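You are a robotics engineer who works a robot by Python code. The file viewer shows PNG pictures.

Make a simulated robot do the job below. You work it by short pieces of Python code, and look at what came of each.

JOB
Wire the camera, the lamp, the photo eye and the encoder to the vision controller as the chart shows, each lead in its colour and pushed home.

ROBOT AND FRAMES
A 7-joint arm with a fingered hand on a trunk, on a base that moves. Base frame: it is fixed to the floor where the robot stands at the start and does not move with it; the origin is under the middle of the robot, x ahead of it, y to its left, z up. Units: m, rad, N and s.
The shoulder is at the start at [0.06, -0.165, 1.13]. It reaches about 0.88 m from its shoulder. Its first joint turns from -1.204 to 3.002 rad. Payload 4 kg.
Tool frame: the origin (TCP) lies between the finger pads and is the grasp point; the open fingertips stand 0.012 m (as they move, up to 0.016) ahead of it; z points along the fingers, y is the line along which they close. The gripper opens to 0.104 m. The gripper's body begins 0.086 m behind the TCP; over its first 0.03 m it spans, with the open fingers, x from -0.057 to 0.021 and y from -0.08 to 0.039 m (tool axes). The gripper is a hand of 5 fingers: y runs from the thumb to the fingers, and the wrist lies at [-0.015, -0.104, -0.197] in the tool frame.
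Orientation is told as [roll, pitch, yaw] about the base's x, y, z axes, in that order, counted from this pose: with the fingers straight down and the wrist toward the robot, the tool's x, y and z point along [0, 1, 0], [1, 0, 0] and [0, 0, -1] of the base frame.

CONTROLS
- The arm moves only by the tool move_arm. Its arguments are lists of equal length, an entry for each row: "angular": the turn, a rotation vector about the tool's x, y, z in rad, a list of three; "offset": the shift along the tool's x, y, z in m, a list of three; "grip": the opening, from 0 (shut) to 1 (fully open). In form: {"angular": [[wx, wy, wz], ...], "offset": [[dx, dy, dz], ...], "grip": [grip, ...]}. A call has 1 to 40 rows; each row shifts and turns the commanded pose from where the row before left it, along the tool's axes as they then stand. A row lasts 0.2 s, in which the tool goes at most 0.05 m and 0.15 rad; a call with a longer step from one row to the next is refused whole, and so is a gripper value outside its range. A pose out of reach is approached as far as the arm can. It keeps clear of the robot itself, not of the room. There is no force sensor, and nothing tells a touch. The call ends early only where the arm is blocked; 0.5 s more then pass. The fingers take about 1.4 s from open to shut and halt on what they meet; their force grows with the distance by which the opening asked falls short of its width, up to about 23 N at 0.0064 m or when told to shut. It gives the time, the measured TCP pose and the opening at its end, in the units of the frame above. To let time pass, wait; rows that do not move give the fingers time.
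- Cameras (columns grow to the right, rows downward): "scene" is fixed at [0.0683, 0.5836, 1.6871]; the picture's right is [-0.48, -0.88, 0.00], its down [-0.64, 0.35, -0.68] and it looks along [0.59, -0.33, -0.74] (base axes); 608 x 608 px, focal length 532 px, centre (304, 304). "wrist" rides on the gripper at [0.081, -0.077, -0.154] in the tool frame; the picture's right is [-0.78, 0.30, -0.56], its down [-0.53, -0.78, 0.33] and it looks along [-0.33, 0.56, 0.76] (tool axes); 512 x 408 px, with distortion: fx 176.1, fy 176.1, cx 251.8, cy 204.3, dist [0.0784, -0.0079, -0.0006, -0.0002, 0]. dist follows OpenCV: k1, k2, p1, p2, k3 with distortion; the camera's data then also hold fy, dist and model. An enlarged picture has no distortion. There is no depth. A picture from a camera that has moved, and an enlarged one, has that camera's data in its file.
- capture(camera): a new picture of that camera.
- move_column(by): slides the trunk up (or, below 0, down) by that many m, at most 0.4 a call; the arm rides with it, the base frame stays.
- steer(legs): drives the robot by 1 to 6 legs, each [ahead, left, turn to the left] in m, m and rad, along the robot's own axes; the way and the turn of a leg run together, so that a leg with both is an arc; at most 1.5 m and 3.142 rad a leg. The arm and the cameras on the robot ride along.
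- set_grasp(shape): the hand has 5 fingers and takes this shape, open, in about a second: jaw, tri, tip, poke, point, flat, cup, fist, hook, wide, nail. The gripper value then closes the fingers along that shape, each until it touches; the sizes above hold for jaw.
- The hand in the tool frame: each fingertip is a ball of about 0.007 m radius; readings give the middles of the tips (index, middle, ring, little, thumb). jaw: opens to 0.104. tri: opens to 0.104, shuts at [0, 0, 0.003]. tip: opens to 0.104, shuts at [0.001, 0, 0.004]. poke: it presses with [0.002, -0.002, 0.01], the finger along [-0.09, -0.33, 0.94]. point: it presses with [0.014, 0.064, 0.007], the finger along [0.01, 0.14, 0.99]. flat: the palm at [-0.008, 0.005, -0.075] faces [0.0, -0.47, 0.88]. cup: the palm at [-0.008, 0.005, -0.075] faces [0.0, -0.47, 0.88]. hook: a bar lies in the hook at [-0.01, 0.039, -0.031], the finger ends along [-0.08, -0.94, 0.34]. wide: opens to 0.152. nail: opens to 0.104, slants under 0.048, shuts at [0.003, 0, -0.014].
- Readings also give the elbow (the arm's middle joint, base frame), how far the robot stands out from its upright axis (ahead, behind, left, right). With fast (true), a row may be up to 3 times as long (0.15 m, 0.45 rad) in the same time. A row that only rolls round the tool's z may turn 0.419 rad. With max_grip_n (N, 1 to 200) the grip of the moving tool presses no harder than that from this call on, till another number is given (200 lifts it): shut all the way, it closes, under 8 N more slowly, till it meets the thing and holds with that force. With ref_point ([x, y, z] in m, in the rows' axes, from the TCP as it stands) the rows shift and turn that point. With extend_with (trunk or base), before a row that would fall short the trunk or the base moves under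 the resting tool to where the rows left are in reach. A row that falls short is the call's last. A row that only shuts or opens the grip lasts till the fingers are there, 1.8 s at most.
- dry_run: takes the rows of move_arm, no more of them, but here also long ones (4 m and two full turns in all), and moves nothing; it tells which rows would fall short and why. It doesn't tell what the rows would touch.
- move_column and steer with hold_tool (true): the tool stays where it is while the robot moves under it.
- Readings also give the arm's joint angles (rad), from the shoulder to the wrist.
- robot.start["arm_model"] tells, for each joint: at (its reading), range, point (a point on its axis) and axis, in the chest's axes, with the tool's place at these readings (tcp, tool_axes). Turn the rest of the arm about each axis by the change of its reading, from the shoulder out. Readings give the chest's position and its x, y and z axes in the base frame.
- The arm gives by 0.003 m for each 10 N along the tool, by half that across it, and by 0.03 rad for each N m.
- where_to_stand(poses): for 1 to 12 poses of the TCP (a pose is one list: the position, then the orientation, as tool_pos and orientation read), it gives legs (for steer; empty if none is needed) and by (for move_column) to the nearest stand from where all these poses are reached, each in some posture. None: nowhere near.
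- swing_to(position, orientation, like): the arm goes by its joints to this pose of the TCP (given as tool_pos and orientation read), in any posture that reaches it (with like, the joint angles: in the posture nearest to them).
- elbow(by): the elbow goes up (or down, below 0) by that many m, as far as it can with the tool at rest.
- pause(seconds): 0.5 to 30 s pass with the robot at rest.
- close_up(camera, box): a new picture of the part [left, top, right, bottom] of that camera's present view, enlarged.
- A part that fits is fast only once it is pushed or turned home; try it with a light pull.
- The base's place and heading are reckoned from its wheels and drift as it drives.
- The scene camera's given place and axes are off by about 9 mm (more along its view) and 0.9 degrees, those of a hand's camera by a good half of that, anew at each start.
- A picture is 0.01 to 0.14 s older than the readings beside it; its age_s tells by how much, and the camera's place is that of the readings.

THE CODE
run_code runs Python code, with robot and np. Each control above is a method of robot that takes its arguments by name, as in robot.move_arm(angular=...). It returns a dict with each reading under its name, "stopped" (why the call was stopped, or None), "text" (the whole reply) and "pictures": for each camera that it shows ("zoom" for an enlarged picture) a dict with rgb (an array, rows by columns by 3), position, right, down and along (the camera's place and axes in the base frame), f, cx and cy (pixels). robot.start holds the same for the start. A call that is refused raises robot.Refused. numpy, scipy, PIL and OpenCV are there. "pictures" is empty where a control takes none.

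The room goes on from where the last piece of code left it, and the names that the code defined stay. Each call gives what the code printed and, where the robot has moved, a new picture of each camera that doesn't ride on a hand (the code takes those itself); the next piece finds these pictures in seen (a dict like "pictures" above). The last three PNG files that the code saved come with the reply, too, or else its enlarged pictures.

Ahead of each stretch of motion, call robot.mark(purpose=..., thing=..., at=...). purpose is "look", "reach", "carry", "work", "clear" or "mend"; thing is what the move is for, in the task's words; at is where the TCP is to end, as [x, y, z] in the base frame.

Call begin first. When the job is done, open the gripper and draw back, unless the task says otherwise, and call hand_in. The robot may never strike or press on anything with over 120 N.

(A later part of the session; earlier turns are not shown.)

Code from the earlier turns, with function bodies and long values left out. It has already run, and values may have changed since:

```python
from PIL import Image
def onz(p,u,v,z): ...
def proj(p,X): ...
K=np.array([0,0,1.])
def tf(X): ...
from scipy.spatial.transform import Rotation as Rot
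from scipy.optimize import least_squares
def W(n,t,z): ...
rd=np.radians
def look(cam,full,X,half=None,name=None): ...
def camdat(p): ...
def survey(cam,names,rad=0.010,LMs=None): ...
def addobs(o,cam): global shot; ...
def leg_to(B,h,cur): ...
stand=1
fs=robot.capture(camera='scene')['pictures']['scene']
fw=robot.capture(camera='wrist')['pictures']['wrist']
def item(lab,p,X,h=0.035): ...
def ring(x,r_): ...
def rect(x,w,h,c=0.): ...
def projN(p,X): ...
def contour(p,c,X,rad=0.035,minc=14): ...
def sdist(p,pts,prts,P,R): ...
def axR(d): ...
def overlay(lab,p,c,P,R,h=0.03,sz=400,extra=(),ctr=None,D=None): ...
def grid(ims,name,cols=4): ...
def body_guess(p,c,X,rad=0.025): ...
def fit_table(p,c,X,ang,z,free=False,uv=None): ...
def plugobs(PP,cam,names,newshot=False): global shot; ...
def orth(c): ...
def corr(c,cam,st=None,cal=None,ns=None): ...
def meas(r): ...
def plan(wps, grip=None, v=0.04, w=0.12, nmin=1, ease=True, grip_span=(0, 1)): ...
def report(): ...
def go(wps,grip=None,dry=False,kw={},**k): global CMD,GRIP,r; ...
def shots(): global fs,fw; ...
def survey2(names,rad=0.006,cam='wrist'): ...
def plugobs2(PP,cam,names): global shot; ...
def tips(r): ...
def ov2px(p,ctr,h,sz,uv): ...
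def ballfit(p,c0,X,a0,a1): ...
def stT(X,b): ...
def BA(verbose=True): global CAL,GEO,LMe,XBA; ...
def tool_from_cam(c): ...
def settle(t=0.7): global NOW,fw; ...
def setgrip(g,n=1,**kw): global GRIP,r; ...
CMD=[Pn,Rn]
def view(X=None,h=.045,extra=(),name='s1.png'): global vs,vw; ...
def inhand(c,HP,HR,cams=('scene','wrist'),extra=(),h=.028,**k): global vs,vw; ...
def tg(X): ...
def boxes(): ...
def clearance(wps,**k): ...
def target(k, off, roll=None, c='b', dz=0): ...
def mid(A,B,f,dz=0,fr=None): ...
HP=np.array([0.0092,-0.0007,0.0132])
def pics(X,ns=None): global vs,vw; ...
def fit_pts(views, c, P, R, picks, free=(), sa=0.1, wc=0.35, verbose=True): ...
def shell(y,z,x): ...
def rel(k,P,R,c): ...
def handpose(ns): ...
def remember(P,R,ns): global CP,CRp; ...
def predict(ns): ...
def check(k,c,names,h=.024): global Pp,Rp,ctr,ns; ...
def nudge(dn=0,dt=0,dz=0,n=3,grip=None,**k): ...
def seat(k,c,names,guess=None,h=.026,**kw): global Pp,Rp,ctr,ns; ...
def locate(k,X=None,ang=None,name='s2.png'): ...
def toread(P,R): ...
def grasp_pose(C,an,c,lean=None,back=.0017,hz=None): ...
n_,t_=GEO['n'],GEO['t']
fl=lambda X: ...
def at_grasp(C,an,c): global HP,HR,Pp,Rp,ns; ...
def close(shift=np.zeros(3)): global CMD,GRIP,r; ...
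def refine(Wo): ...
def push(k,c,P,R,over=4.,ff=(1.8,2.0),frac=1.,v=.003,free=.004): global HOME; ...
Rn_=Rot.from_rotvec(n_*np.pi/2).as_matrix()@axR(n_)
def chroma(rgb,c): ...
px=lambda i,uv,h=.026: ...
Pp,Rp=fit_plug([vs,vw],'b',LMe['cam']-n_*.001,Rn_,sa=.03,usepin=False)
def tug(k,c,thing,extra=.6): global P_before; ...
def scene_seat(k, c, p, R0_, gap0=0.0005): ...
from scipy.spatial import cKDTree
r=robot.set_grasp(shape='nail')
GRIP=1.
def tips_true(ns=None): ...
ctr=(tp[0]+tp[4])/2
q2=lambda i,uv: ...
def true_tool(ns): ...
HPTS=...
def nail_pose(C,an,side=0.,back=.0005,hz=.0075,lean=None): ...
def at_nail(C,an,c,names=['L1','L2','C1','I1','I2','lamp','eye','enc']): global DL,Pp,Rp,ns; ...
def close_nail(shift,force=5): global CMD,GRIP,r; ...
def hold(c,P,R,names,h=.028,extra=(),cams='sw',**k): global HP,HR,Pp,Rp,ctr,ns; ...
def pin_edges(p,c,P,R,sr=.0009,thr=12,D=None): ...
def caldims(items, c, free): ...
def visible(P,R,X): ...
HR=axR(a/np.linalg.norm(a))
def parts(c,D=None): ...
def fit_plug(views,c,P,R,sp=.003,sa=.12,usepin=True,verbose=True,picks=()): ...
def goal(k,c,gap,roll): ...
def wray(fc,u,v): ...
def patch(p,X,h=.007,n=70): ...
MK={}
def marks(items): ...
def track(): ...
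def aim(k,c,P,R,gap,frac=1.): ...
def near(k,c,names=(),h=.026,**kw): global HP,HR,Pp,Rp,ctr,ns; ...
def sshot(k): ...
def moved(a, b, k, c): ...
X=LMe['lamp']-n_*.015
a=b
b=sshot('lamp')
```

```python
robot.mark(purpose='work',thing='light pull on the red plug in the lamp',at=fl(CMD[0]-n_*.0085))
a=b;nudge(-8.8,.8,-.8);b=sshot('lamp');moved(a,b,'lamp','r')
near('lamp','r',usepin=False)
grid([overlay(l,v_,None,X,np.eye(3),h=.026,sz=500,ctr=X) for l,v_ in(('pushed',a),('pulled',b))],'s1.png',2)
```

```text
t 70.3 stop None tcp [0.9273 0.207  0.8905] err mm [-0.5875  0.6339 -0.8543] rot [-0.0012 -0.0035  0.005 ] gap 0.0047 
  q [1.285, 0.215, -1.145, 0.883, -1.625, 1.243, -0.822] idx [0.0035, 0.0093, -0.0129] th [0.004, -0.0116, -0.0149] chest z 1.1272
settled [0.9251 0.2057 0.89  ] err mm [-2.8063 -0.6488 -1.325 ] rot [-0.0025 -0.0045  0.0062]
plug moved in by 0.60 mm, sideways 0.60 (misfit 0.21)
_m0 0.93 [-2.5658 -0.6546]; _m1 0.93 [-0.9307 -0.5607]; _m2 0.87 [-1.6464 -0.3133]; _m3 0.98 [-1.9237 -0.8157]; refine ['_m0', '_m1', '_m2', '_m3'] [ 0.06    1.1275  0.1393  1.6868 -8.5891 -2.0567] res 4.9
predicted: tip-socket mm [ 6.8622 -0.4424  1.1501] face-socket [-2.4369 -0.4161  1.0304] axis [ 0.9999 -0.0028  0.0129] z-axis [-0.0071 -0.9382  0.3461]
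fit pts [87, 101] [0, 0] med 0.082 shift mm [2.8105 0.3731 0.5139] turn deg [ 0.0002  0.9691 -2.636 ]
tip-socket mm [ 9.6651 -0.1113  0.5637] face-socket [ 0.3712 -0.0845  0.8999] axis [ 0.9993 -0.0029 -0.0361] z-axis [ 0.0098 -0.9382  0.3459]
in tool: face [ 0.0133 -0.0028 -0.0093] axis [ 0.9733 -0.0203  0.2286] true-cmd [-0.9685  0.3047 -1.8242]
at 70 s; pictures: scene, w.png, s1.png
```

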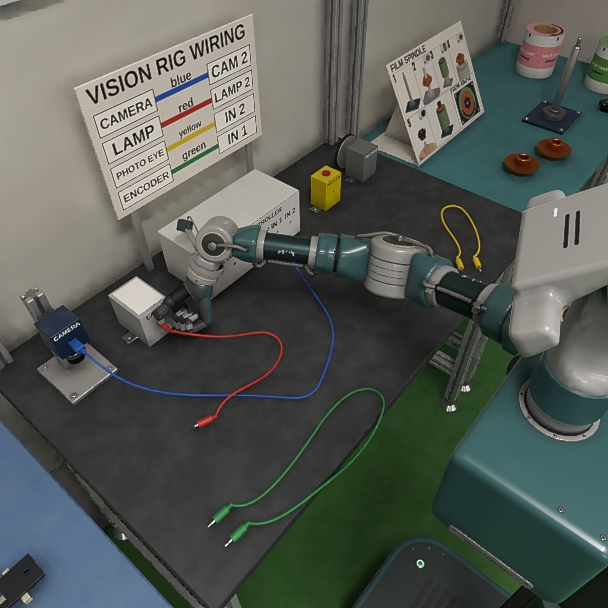

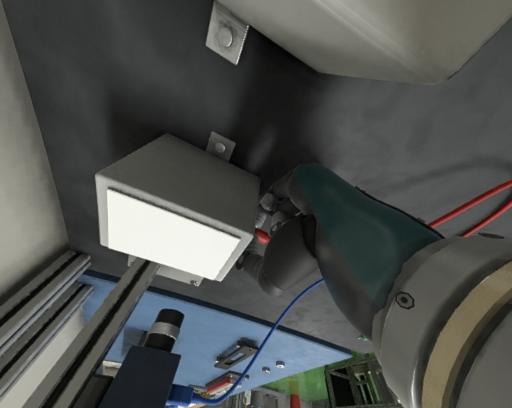

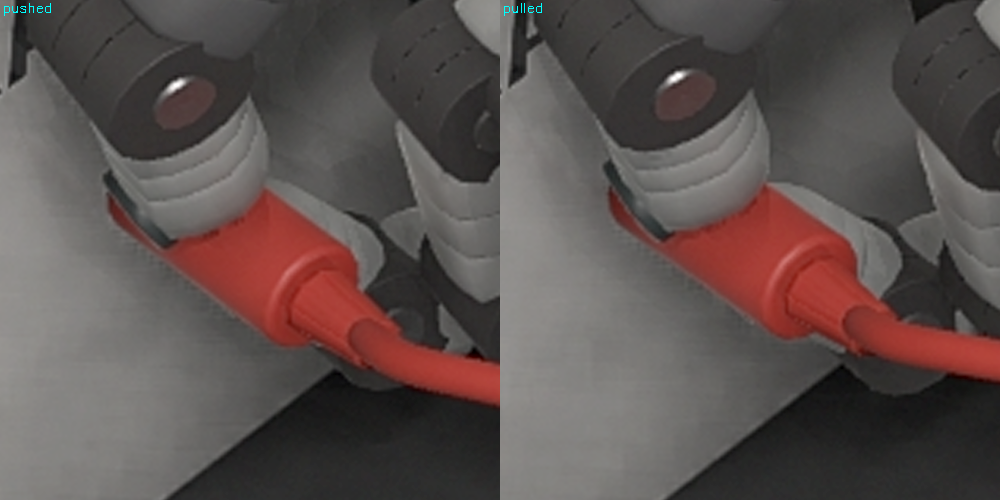

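```python
shots();X=onz(corr(fs,'scene'),206,422,GEO['zt']+.006);C,an=locate('r1',X,66)
def about(pose,X,rv):
    Rd=Rot.from_rotvec(rv).as_matrix();return X+Rd@(pose[0]-X),Rd@pose[1]
def letgo(k,thing,unroll=12,g=.2,up=.06):
    global r,CMD,GRIP
    Rb=Rot.from_rotvec([0,0,CAL['st'].get(stand,np.zeros(3))[2]]).as_matrix();nr=Rb.T@n_
    X=CMD[0]+CMD[1]@HP;A=about(CMD,X,-nr*rd(unroll));B=(A[0]-A[1][:,2]*.022-nr*.004,A[1]);E=(B[0]-nr*.03+K*up-A[1][:,2]*.005,A[1])
    return A,B,E
def do_letgo(A,B,E,thing,g=.2):
    global r,CMD,GRIP
    robot.mark(purpose='clear',thing=thing,at=fl(E[0]))
    rows=dict(angular=[[0,0,0]],offset=[[0,0,0]],grip=[.125]);GRIP=.125
    for w_,kw in(([A],dict(grip=g,nmin=3,ease=False)),([B,E],dict(v=.018,ease=False))):
        rr,end,g_=plan(w_,**kw);CMD=list(end);GRIP=g_
        for k_ in rows: rows[k_]+=rr[k_]
    r=robot.move_arm(**rows);report()
A,B,E=letgo('lamp','')
G=nail_pose(C,an,back=.003);H=(G[0]+K*.04,G[1]);wps=[mid(E,H,.5,.035,.55),H,(G[0]+K*.008,G[1]),G]
clearance([A,B,E]+wps);go([A,B,E]+wps,dry=True)
```

```text
r1 [0.7253 0.2742 0.8562] 70.61792036820958 0.14187523295906446
{'ctrl': (0.0341, 0, 17), 'lamp': (-0.0008, 0, 13), 'table': (-0.0002, 19, 1)}
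20 rows every row is in reach
fingertips at the last pose, as now bent (base frame): [[0.592, 0.51, 0.856], [0.581, 0.489, 0.899], [0.58, 0.471, 0.902], [0.579, 0.458, 0.905], [0.571, 0.509, 0.858]]
at 70 s; pictures: scene, w.png, s2.png
```

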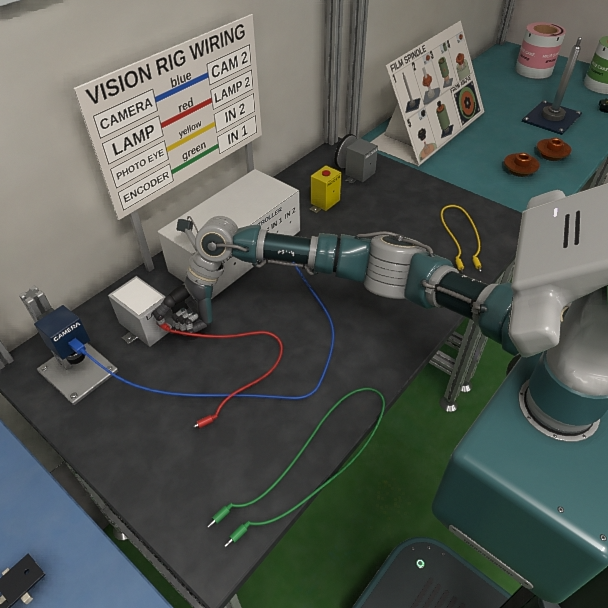

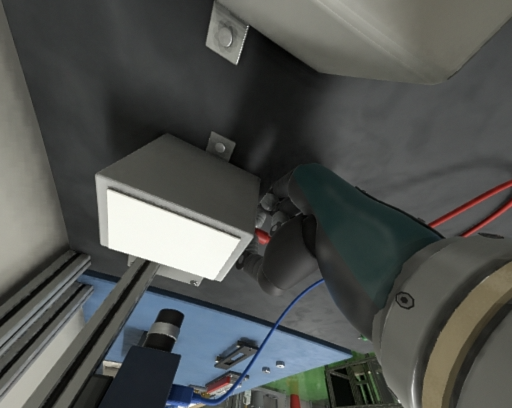

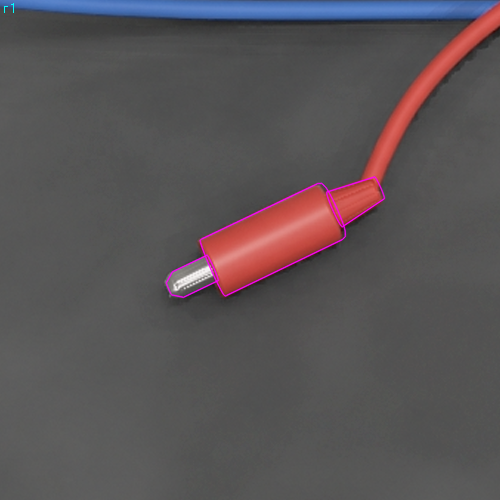

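```python
A=(A[0]-n_*.0025,A[1]);B=(B[0]-n_*.002,B[1])
do_letgo(A,B,E,'red plug in the lamp',g=.21)
robot.mark(purpose='reach',thing='red lead, plug for LAMP 2',at=fl(G[0]))
go(wps,v=.03);settle();at_nail(C,an,'r',['L1','L2','C1','I1','I2','eye','enc'])
p=sshot('lamp');X=LMe['lamp']-n_*.015
Image.fromarray(overlay('lamp',p,'r',LMe['lamp'],axR(n_),h=.026,sz=500,ctr=X)).save('s2.png')
```

```text
t 73.9 stop None tcp [0.886  0.1813 0.9627] err mm [-2.3584 -0.8732 -0.9238] rot [ 0.0031 -0.0011  0.0052] gap 0.0212 
  q [1.433, 0.319, -1.213, 1.162, -1.674, 1.459, -0.574] idx [0.004, 0.018, -0.0131] th [0.0029, -0.0199, -0.0146] chest z 1.127
t 78.3 stop None tcp [0.7242 0.2701 0.8435] err mm [-1.982  -0.2491 -0.0886] rot [ 0.0051 -0.0007  0.007 ] gap 0.0217 
  q [1.499, 0.106, -1.787, 1.74, -2.344, 1.51, -0.993] idx [0.004, 0.018, -0.0131] th [0.0029, -0.0199, -0.0146] chest z 1.1301
settled [0.7259 0.2698 0.843 ] err mm [-0.2739 -0.5311 -0.6088] rot [ 0.0049 -0.0025  0.0057]
refine ['L1', 'L2', 'C1', 'I1', 'I2', 'eye'] [-0.0998  0.9804 -0.0479 -1.747  -0.5332 -0.9818] res 1.8
true-cmd [-0.1121  0.06   -0.5319] tips z [0.0066 0.0078] pinch - plug (along, left, up) mm [-3.1511 -1.3036  1.6745]
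at 78 s; pictures: scene, s1.png, w.png, s2.png
```

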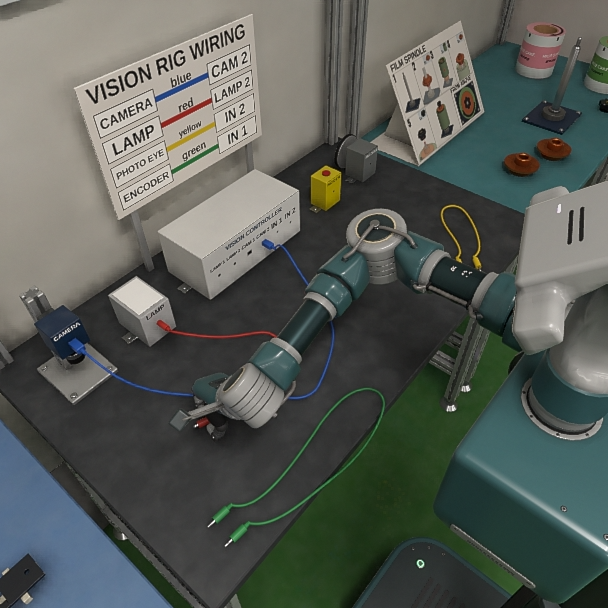

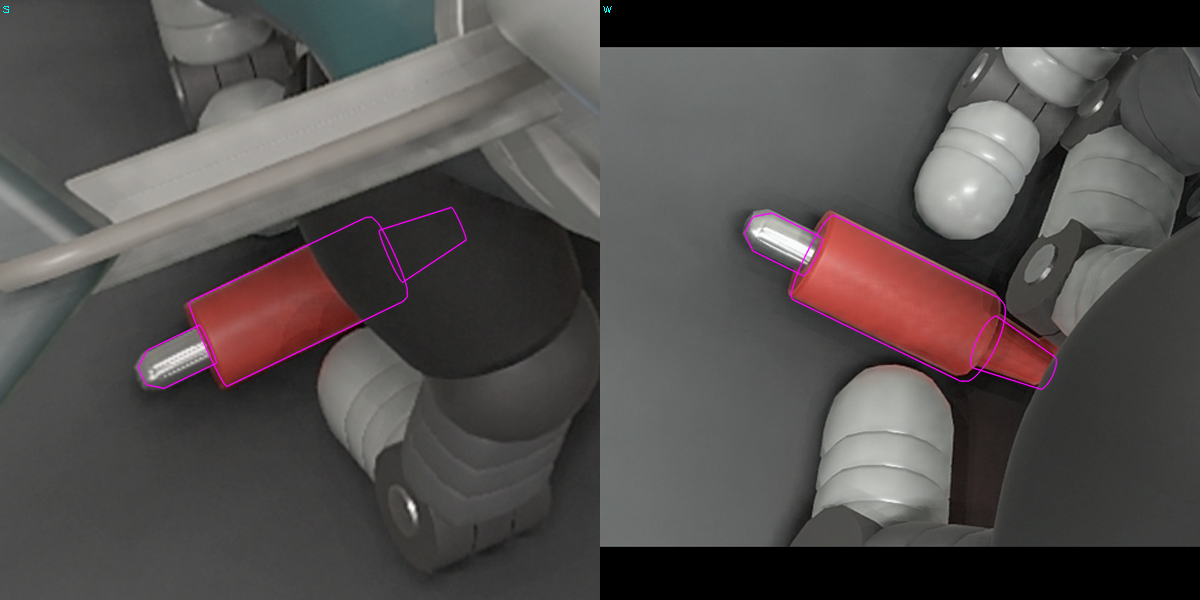

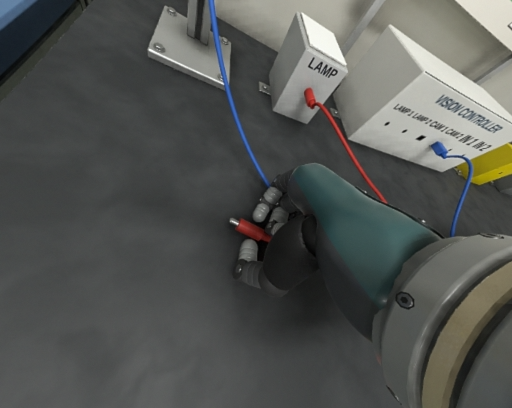

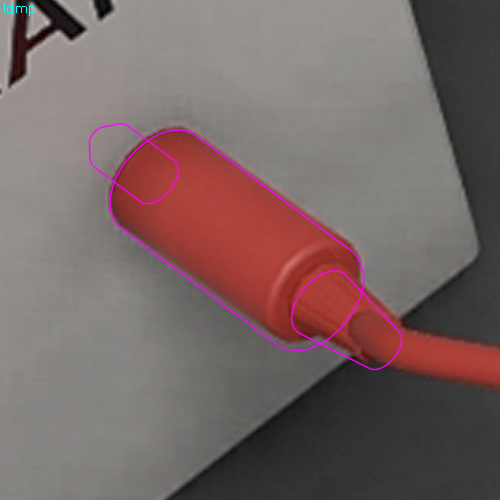

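```python
close_nail(Rp[:,1]*.001-K*.0009)
hold('r',Pp,Rp,['L1','L2','C1','I1','I2'],cams='w',sa=.03);print(tf(Pp),tf(Rp[:,0]))
HPTS=np.vstack([HPTS,[[.008,.030,-.088,.009],[-.02,.030,-.088,.009],[-.045,.028,-.088,.009]]])
_boxes0=boxes;PLUGGED=['C2','cam','lamp']
def boxes():
    b=_boxes0()
    for k in PLUGGED: c=tg(LMe[k]);b['plug'+k]=([c[0]-.036,c[1]-.007,c[2]-.006],[c[0],c[1]+.007,c[2]+.006])
    return b
a=np.array([.976,-.03,.215]);HRs=HR.copy();HR=axR(a/np.linalg.norm(a))
B=goal('L2','r',.033,rd(48));A=(CMD[0]+K*.022,CMD[1])
M1=(W(.76,.19,.945),mid(A,B,.35)[1]);M2=(W(.83,.04,.935),mid(A,B,.85)[1])
wps=[A,M1,M2,B];clearance(wps+[goal('L2','r',-.012,rd(48))]);go(wps+[goal('L2','r',-.018,rd(48))],dry=True)
```

```text
t 79.2 stop None tcp [0.7238 0.2701 0.8433] err mm [-1.4483 -0.5335  0.6114] rot [ 0.0053 -0.0029  0.003 ] gap 0.0109 
  q [1.499, 0.106, -1.787, 1.74, -2.344, 1.511, -0.991] idx [0.0043, 0.0104, -0.013] th [0.0038, -0.0134, -0.0156] chest z 1.1301
settled [0.7255 0.2698 0.8427] err mm [ 0.2377 -0.8741  0.0286] rot [ 0.0051 -0.0034  0.0051]
refine ['L1', 'L2', 'C1', 'I1', 'I2'] [-0.2424  0.7265  0.1819 -0.6767 -0.5184 -0.5695] res 1.3
fit pts [213] [43] med 0.042 shift mm [ 0.2233  0.5197 -1.2679] turn deg [-0.      0.2996  2.0688]
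in tool: face [ 0.0192 -0.0018 -0.0083] axis [ 0.9791 -0.0316  0.201 ] centre [ 0.0063 -0.0014 -0.0109] true-cmd [ 0.267  -0.2783  0.2838]
[0.7294 0.2872 0.8549] [ 0.2976  0.9547 -0.0052]
{'ctrl': (0.0039, 15, 13), 'table': (0.0207, 0, 1), 'plugC2': (0.0106, 14, 5)}
16 rows every row is in reach
fingertips at the last pose, as now bent (base frame): [[0.883, 0.306, 0.891], [0.87, 0.288, 0.923], [0.854, 0.28, 0.929], [0.843, 0.274, 0.933], [0.877, 0.32, 0.911]]
at 79 s; pictures: scene, sheet.png, w.png, s1.png
```

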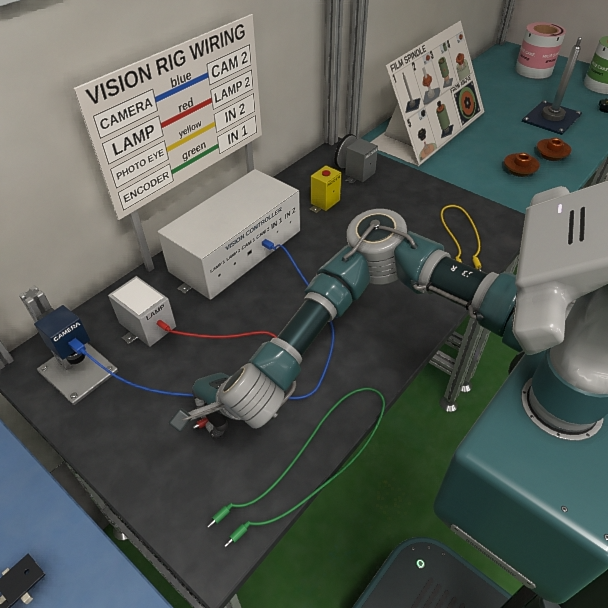

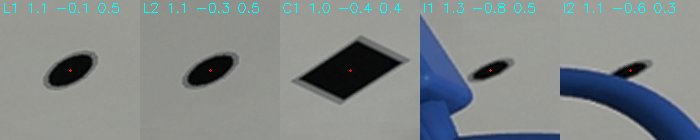

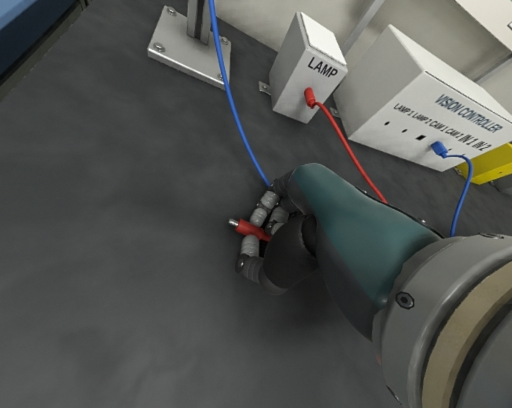

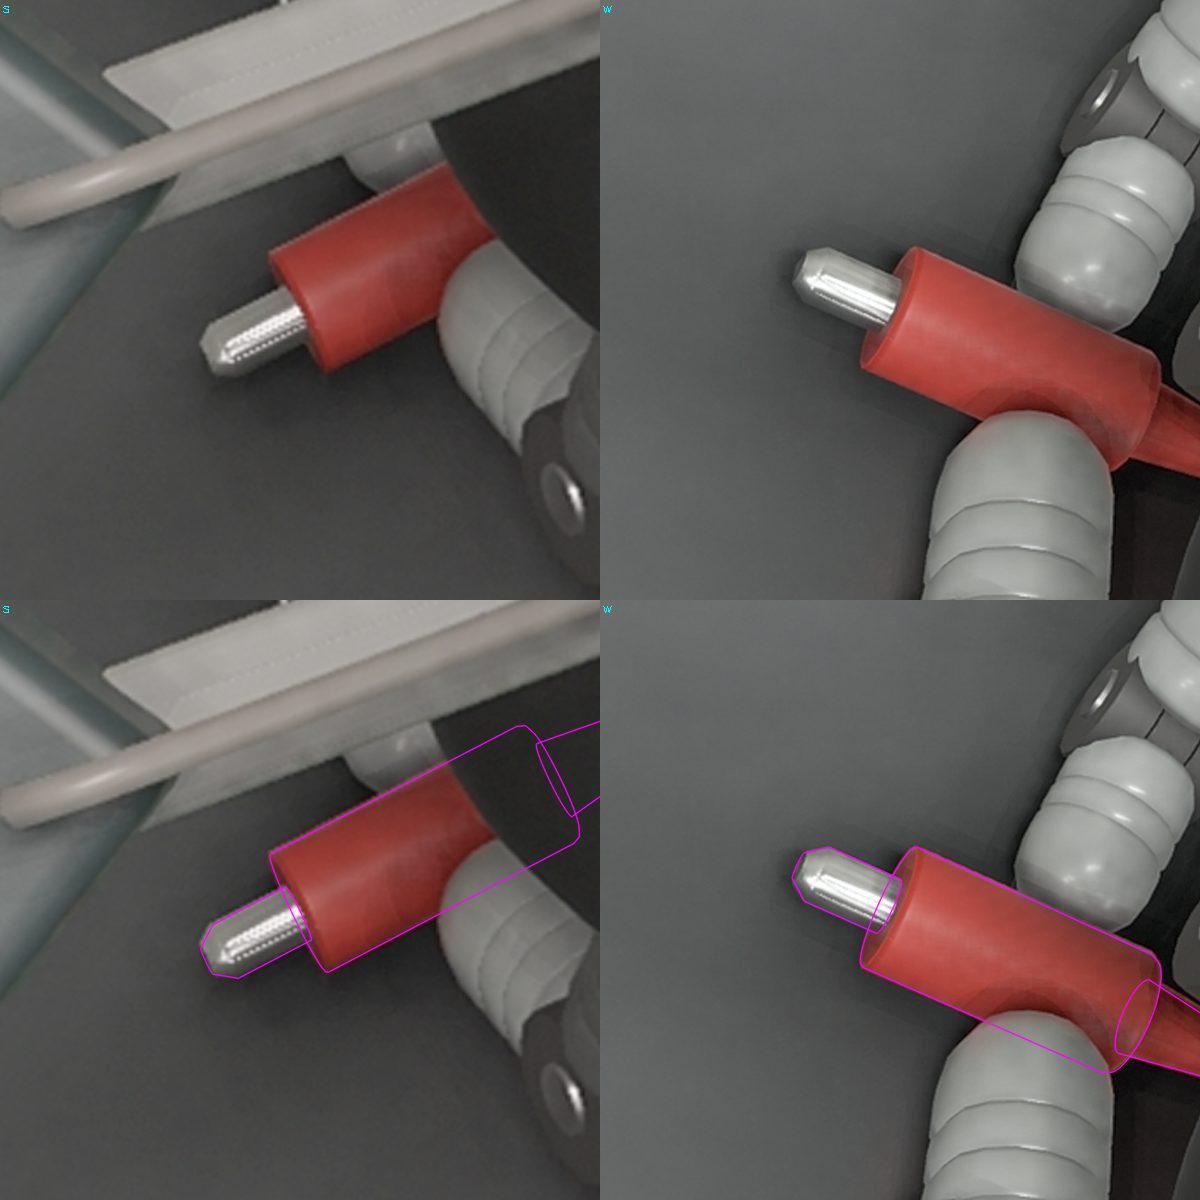

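```python
HP=HP+np.array([-.0002,-.0008,-.001]);B=goal('L2','r',.033,rd(48))
M1=(W(.705,.17,.925),mid(A,B,.25)[1]);M2=(W(.725,.04,.935),mid(A,B,.6)[1]);M3=(W(.82,-.005,.92),mid(A,B,.95)[1])
wps=[A,M1,M2,M3,B];clearance(wps);go(wps,dry=True)
robot.mark(purpose='carry',thing='red lead to LAMP 2',at=fl(goal('L2','r',-.009,rd(48))[0]))
def carry(wps,v=.03):
    global r,CMD
    rows,end,_=plan(wps[:1],v=.008,ease=False);CMD=list(end)
    rr,end,_=plan(wps[1:],v=v);CMD=list(end)
    for k_ in rows: rows[k_]+=rr[k_]
    r=robot.move_arm(**rows);report()
    if r['stopped']: print(r['text'])
    settle()
carry(wps)
hold('r',None,None,['L1','L2','C1'],sa=.05,extra=[LMe['L2']],h=.04);rel('L2',Pp,Rp,'r')
```

```text
{'ctrl': (0.0485, 15, 13), 'table': (0.0206, 0, 1), 'plugC2': (0.0274, 15, 5)}
16 rows every row is in reach
fingertips at the last pose, as now bent (base frame): [[0.836, 0.288, 0.89], [0.823, 0.269, 0.922], [0.806, 0.261, 0.928], [0.796, 0.255, 0.931], [0.829, 0.302, 0.91]]
t 83.7 stop None tcp [ 0.8827 -0.0082  0.8885] err mm [-0.4999 -0.4689 -1.7438] rot [-0.0022  0.0031  0.0061] gap 0.0064 
  q [1.388, 0.668, -1.361, 1.274, -1.676, 1.395, -0.834] idx [0.0026, 0.0089, -0.0138] th [0.0028, -0.0134, -0.0155] chest z 1.1315
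settled [ 0.8821 -0.0089  0.8876] err mm [-1.1263 -1.2099 -2.6805] rot [-0.0041 -0.0002  0.0055]
refine ['L1', 'L2', 'C1'] [ 0.5737  0.4839  0.4622  0.7676 -0.2581 -0.8736] res 0.3
fit pts [63, 225] [11, 38] med 0.06 shift mm [0.1962 0.8785 0.7663] turn deg [-0.0003  1.599  -0.4234]
in tool: face [ 0.0192 -0.0029 -0.0078] axis [ 0.9733 -0.0243  0.2283] centre [ 0.0064 -0.0026 -0.0108] true-cmd [-0.2692 -0.8095 -2.1987]
tip-socket mm [-31.339    0.0262  -2.2249] face-socket [-40.6377  -0.0743  -2.1068] axis [ 0.9999  0.0108 -0.0127] z-axis [ 0.0165 -0.7417  0.6705]
at 84 s; pictures: scene, sheet.png, w.png, s1.png
```

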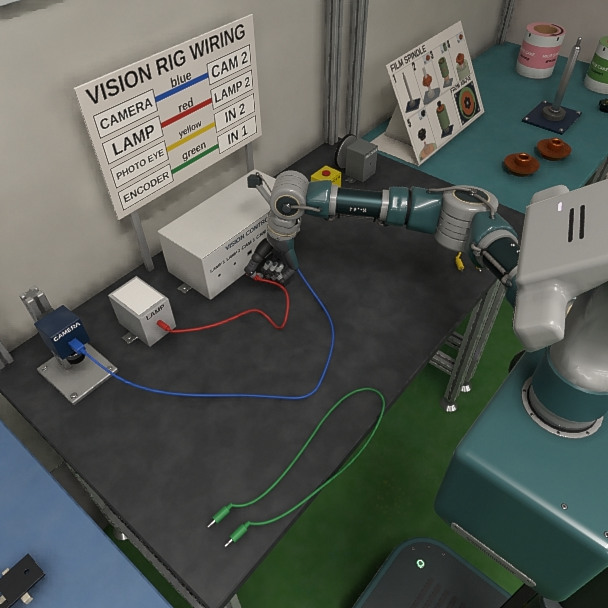

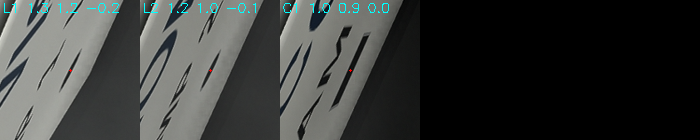

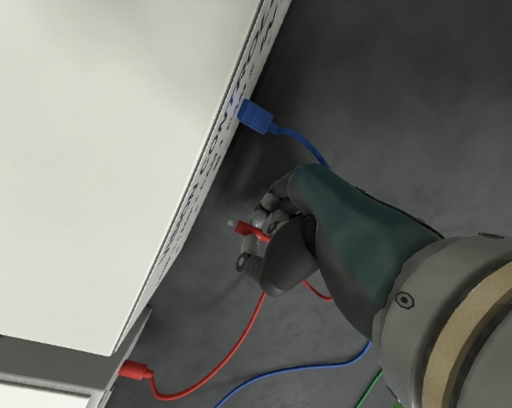

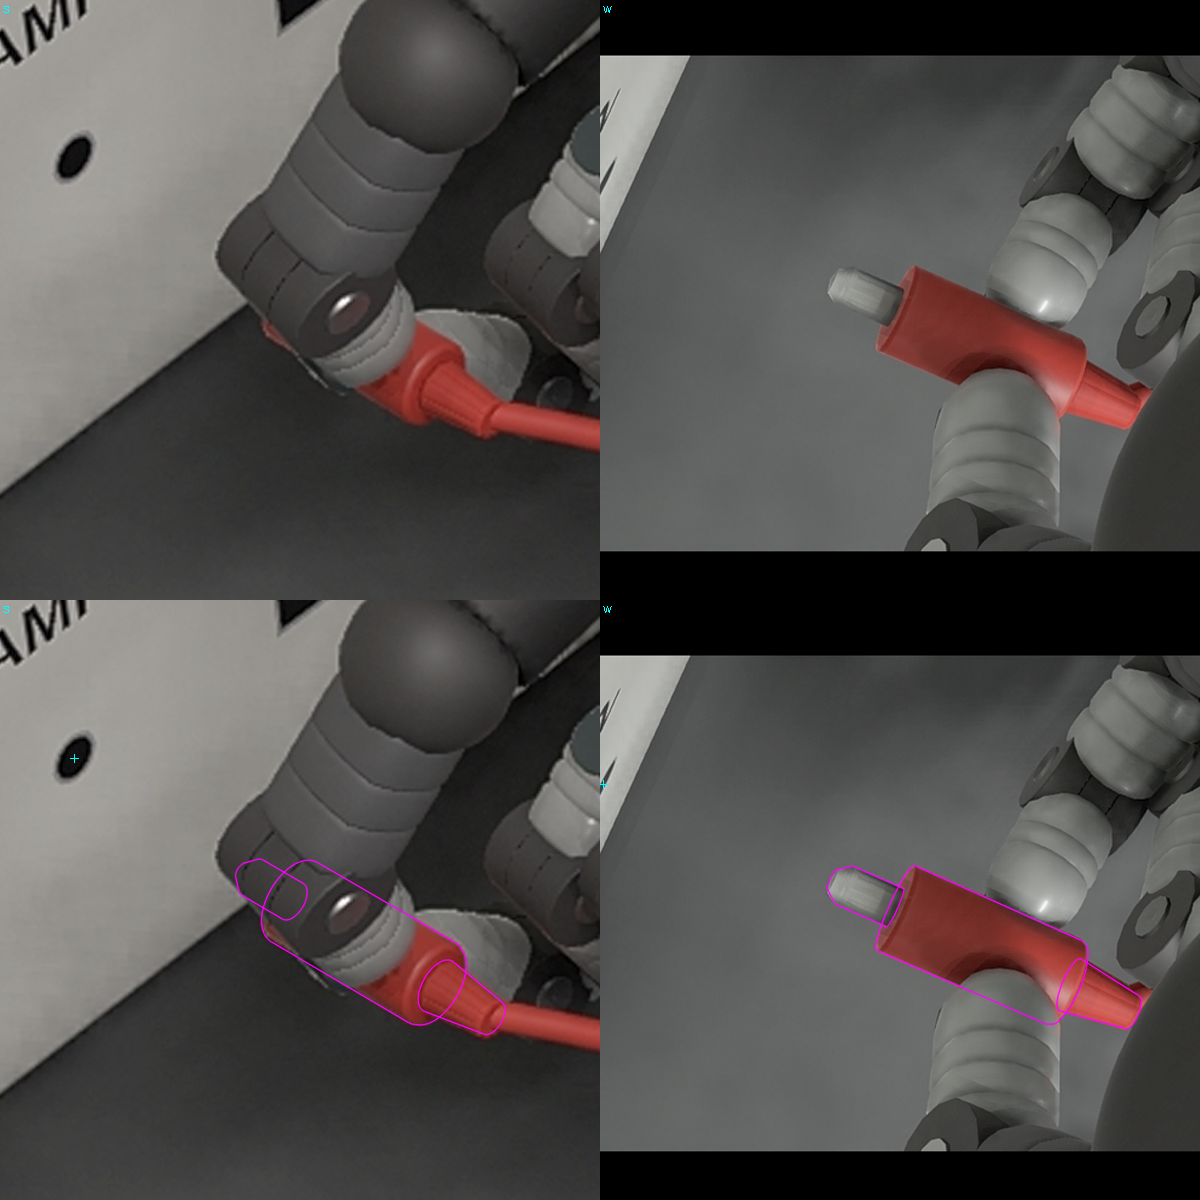

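```python
def refine(Wo):
    def f(x):
        o=[]
        for k,(c,u,v,a) in Wo.items():
            cc=corr(c,'wrist',ns=x)
            if k.startswith('_m'):
                e=onz(cc,u,v,LMe[k][2])-LMe[k];q=LMe[k]-cc['position'];w=abs(q[2])/np.linalg.norm(q);o+=[e@n_/.0004,e@t_*w/.00015]
            else:
                q=LMe[k]-cc['position'];z=q@cc['along'];o+=list((np.array(proj(cc,LMe[k]))-[u,v])/c['f']*z*z/np.linalg.norm(q)/.0001)
        return np.r_[o,x/np.r_[[.0009]*3,[.002]*3]]
    o=least_squares(f,np.zeros(6),x_scale=.001,loss='soft_l1');print('refine',list(Wo),o.x*1e3,'res',np.abs(o.fun[:-6]).max(initial=0).round(1));return o.x
c2=LMe['C2']
marks([c2-n_*.029+K*.004,c2+t_*.1715+K*.0698+n_*.001,LMe['lamp']-n_*.029+K*.003])
B=aim('L2','r',Pp,Rp,.003,.7);clearance([B])
go([B],v=.008);settle();near('L2','r')
```

```text
{'ctrl': (0.0207, 0, 1), 'table': (0.0294, 0, 4), 'plugC2': (0.013, 0, 5)}
t 86.7 stop None tcp [ 0.9107 -0.0076  0.8911] err mm [-0.975  -0.4912 -1.1334] rot [-0.0016  0.0006  0.0041] gap 0.0064 
  q [1.407, 0.59, -1.358, 1.119, -1.674, 1.389, -0.906] idx [0.0026, 0.0089, -0.0138] th [0.0028, -0.0134, -0.0155] chest z 1.1315
settled [ 0.9103 -0.0091  0.891 ] err mm [-1.3996 -2.0374 -1.2243] rot [-0.0012  0.001   0.0064]
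lost _m0 0.3510608
_m1 0.92 [-1.0643 -0.4413]; _m2 0.96 [-1.9486 -0.2633]; refine ['_m1', '_m2'] [ 0.6786  0.5986  0.1298  0.0159 -1.113  -1.9332] res 1.0
predicted: tip-socket mm [-2.9755 -0.905   1.0011] face-socket [-12.2754  -0.9346   1.0423] axis [ 1.      0.0032 -0.0044] z-axis [ 0.0053 -0.7431  0.6691]
fit pts [48, 225] [0, 11] med 0.048 shift mm [-0.0847  0.1123 -0.3034] turn deg [-0.0001 -1.3945  0.3814]
tip-socket mm [-3.0626 -1.0976  1.1744] face-socket [-12.3608  -1.0003   1.0181] axis [ 0.9998 -0.0105  0.0168] z-axis [-0.019 -0.743  0.669]
in tool: face [ 0.0192 -0.0028 -0.0078] axis [ 0.9784 -0.0309  0.2045] true-cmd [-0.2353 -1.6887 -1.1717]
at 87 s; pictures: scene, marks.png, w.png, s1.png
```

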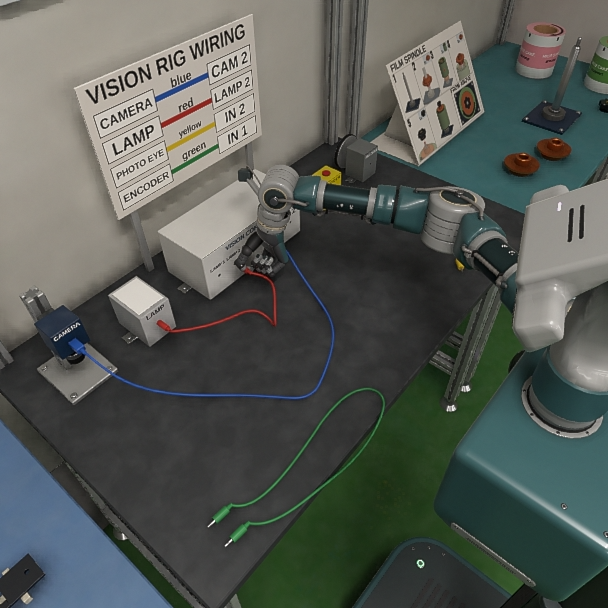

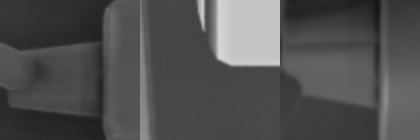

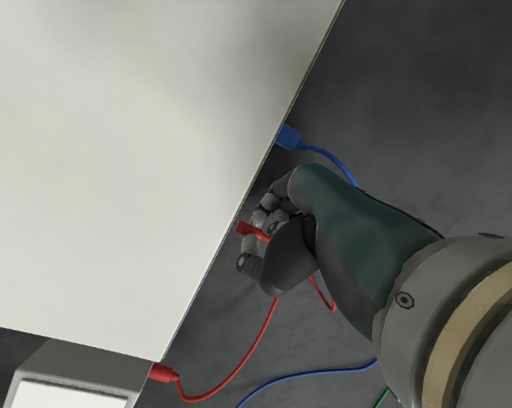

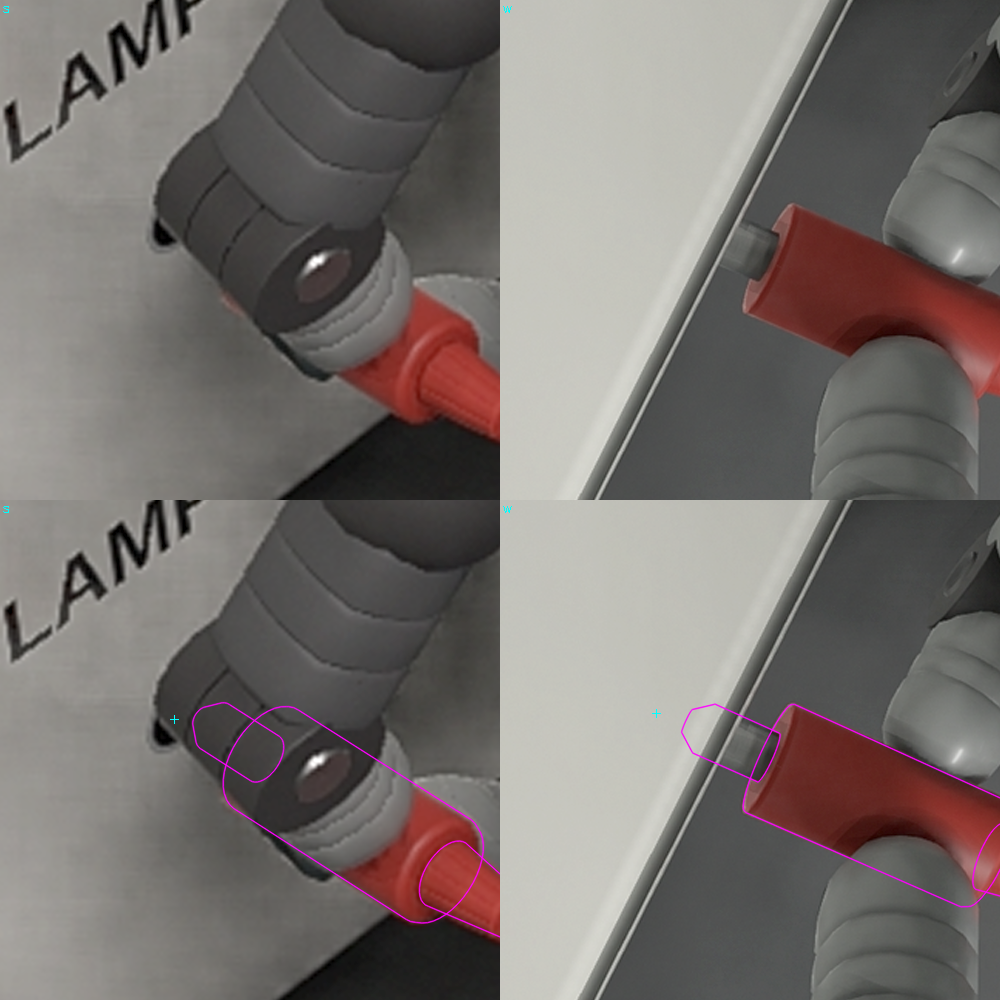

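```python
def plugmark(k,c,P,R):
    # a plugged-in plug as a landmark for the wrist camera: its rear end
    X=P-R[:,0]*.026;fc=corr(fw,'wrist');raw=look('wrist',fc,X)
    if raw is None: return {}
    p=corr(raw,'wrist');pts,sc_=contour(p,c,X,.014);prt=parts(c)[:2];x=np.zeros(2)
    for lim,f_ in((.003,.6),(.001,.2),(.0004,.1)):
        g=lambda x,q:sdist(p,q,prt,P+(n_*x[0]+t_*x[1])*1e-3,R)/sc_*1e3
        sel=pts[np.abs(g(x,pts))<lim*1e3];o=least_squares(lambda x:g(x,sel),x,loss='cauchy',f_scale=f_);x=o.x
    print(k,'shift',x,len(sel),np.median(abs(o.fun)));LMe['_p'+k]=X
    return {'_p'+k:(camdat(raw),*proj(p,X+(n_*x[0]+t_*x[1])*1e-3),0)}
PC2=(LMe['C2']-n_*.00027+t_*.0002,Rn_)
o=track();o.update(plugmark('C2','b',*PC2));ns=refine(o);P,R=predict(ns);pics(ctr,ns)
Pp,Rp=fit_plug([vs,vw],'r',P,R,sa=.02);remember(Pp,Rp,ns);rel('L2',Pp,Rp,'r')
```

```text
lost _m0 0.35391313
_m1 0.92 [-1.0657 -0.4409]; _m2 0.96 [-1.9486 -0.2655]; C2 shift [-0.8759 -0.4958] 123 0.10978128384752034
refine ['_m1', '_m2', '_pC2'] [ 0.5552  0.7284  0.0265 -0.0194 -1.0324 -2.1872] res 0.9
fit pts [50, 224] [0, 12] med 0.049 shift mm [ 0.048  -0.1123  0.2795] turn deg [-0.0002 -0.2364  0.1138]
tip-socket mm [-3.0834 -1.0803  1.4467] face-socket [-12.3807  -0.9646   1.2518] axis [ 0.9997 -0.0124  0.021 ] z-axis [-0.0233 -0.743   0.6689]
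at 87 s; pictures: w.png
```

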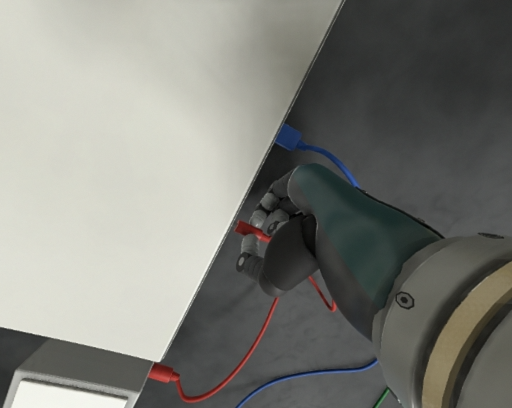

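```python
P1=Pp+(t_*.0001-K*.0003);A=aim('L2','r',P1,Rp,.0015,0);B=aim('L2','r',P1,Rp,-.0035,0)
robot.mark(purpose='work',thing='red plug into LAMP 2',at=fl(aim('L2','r',P1,Rp,-.009,0)[0]))
go([A,B],v=.002,ease=False);settle()
EXTRA=[('C2','b',PC2)]
def near(k,c,names=(),h=.026,back=0.,**kw):
    global ns,Pp,Rp,ctr,HP,HR
    o=track();o.update(survey2(list(names),0.003))
    for k2,c2_,pose in EXTRA:
        try: o.update(plugmark(k2,c2_,*pose))
        except Exception as e: print('no',k2)
    ns=refine(o);P,R=predict(ns);print('predicted:',end=' ');rel(k,P,R,c);P=P-n_*back;ctr=P-R[:,0]*.005;pics(ctr,ns)
    Pp,Rp=fit_plug([v_ for v_ in(vs,vw) if v_],c,P,R,sa=.03,**kw);remember(Pp,Rp,ns);rel(k,Pp,Rp,c)
    Pt,Rt=true_tool(ns);HP=Rt.T@(Pp-Pt);HR=Rt.T@Rp
    print('in tool: face',HP,'axis',HR[:,0],'true-cmd',tf(toread(Pt,Rt)[0]-CMD[0])*1e3)
    grid([overlay(a,v_,c_,Pp,Rp,h=h,sz=500,ctr=ctr,extra=[LMe[k]] if c_ else()) for c_ in(None,c) for a,v_ in(('s',vs),('w',vw)) if v_],'s1.png',2)
MK.pop('_m0');near('L2','r',usepin=False,h=.03)
```

```text
t 87.7 stop None tcp [ 0.9164 -0.0079  0.8893] err mm [-1.8909 -1.8802 -1.7867] rot [-0.0016  0.0012  0.0048] gap 0.0062 
  q [1.408, 0.572, -1.358, 1.084, -1.674, 1.388, -0.922] idx [0.0026, 0.0089, -0.0138] th [0.0028, -0.0134, -0.0155] chest z 1.1315
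settled [ 0.9158 -0.0083  0.8898] err mm [-2.4904 -2.3177 -1.2448] rot [-0.0019  0.0006  0.0056]
_m1 0.93 [-0.5791 -1.0769]; _m2 0.94 [-1.1203 -1.1104]; C2 shift [-0.335  -0.7723] 122 0.09237905723284282
refine ['_m1', '_m2', '_pC2'] [ 0.0886  0.7957  0.1837  0.2123 -0.3383 -1.8075] res 0.6
predicted: tip-socket mm [ 1.872  -0.0768  0.4905] face-socket [-7.4252  0.043   0.2972] axis [ 0.9997 -0.0129  0.0208] z-axis [-0.0235 -0.7428  0.6691]
fit pts [47, 175] [0, 0] med 0.056 shift mm [-0.3822 -0.0707 -0.2431] turn deg [-0.0002 -0.5396 -0.825 ]
tip-socket mm [ 1.4828 -0.5154  0.1486] face-socket [-7.8119 -0.2409 -0.0038] axis [ 0.9994 -0.0295  0.0164] z-axis [-0.0329 -0.7426  0.6689]
in tool: face [ 0.0189 -0.0026 -0.0082] axis [ 0.9814 -0.0185  0.1913] true-cmd [-1.9294 -1.5049 -1.074 ]
at 88 s; pictures: scene, w.png, s1.png
```

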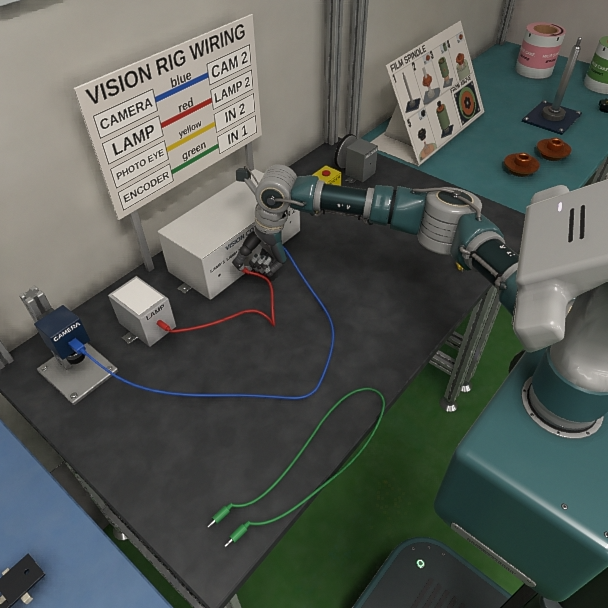

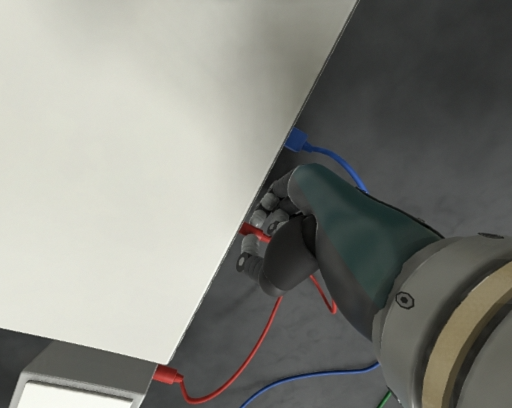

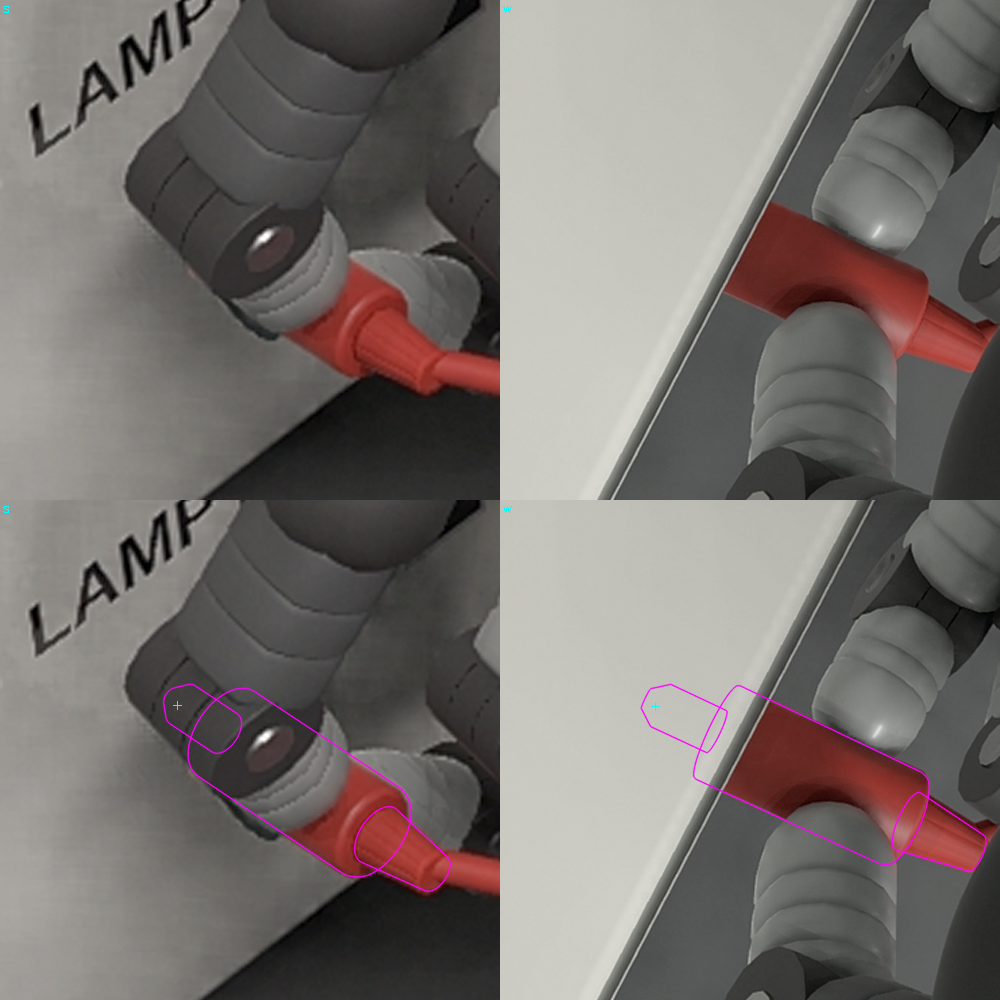

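```python
def firm_push(dn,dt,dz,force=22):
    global r,CMD
    Rb=Rot.from_rotvec([0,0,CAL['st'].get(stand,np.zeros(3))[2]]).as_matrix()
    rr,end,_=plan([(CMD[0]+Rb.T@(n_*dn+t_*dt+K*dz)*1e-3,CMD[1])],v=.0025,ease=False);CMD=list(end)
    rows=dict(angular=[[0,0,0]],offset=[[0,0,0]],grip=[0.])
    for k_ in rows: rows[k_]+=rr[k_]
    r=robot.move_arm(**rows,max_grip_n=force);report();settle()
firm_push(11,-1.0,0.7);near('L2','r',usepin=False,h=.03,back=.002)
```

```text
t 89.3 stop None tcp [ 0.9243 -0.0086  0.8895] err mm [-4.9584 -1.7897 -2.2867] rot [0.0014 0.0025 0.0043] gap 0.0053 
  q [1.414, 0.538, -1.358, 1.011, -1.67, 1.388, -0.96] idx [0.0041, 0.0087, -0.0141] th [0.0008, -0.0125, -0.016] chest z 1.1309
settled [ 0.9253 -0.0094  0.8891] err mm [-3.9506 -2.4922 -2.6969] rot [-0.0015  0.0011  0.0058]
_m1 0.94 [-0.1673 -1.8878]; _m2 0.92 [-1.0858 -1.7824]; C2 shift [ 0.2359 -1.1009] 153 0.16929824795554055
refine ['_m1', '_m2', '_pC2'] [-0.4187  0.9879  0.478  -0.2074 -0.3553 -2.9607] res 1.0
predicted: tip-socket mm [10.6759 -1.3482 -0.3467] face-socket [ 1.3814 -1.0647 -0.4938] axis [ 0.9994 -0.0305  0.0158] z-axis [-0.0332 -0.7426  0.6689]
fit pts [47, 91] [0, 0] med 0.077 shift mm [ 0.499  -0.6199  0.4207] turn deg [-0.0002  2.6739  3.0884]
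tip-socket mm [ 9.1541 -0.3872  0.2714] face-socket [-0.1356 -0.7616  0.0425] axis [0.9989 0.0403 0.0246] z-axis [ 0.0134 -0.7424  0.6699]
in tool: face [ 0.0175 -0.0031 -0.0087] axis [ 0.969  -0.0724  0.2362] true-cmd [-3.7355 -1.3335 -2.2544]
at 89 s; pictures: scene, w.png, s1.png
```

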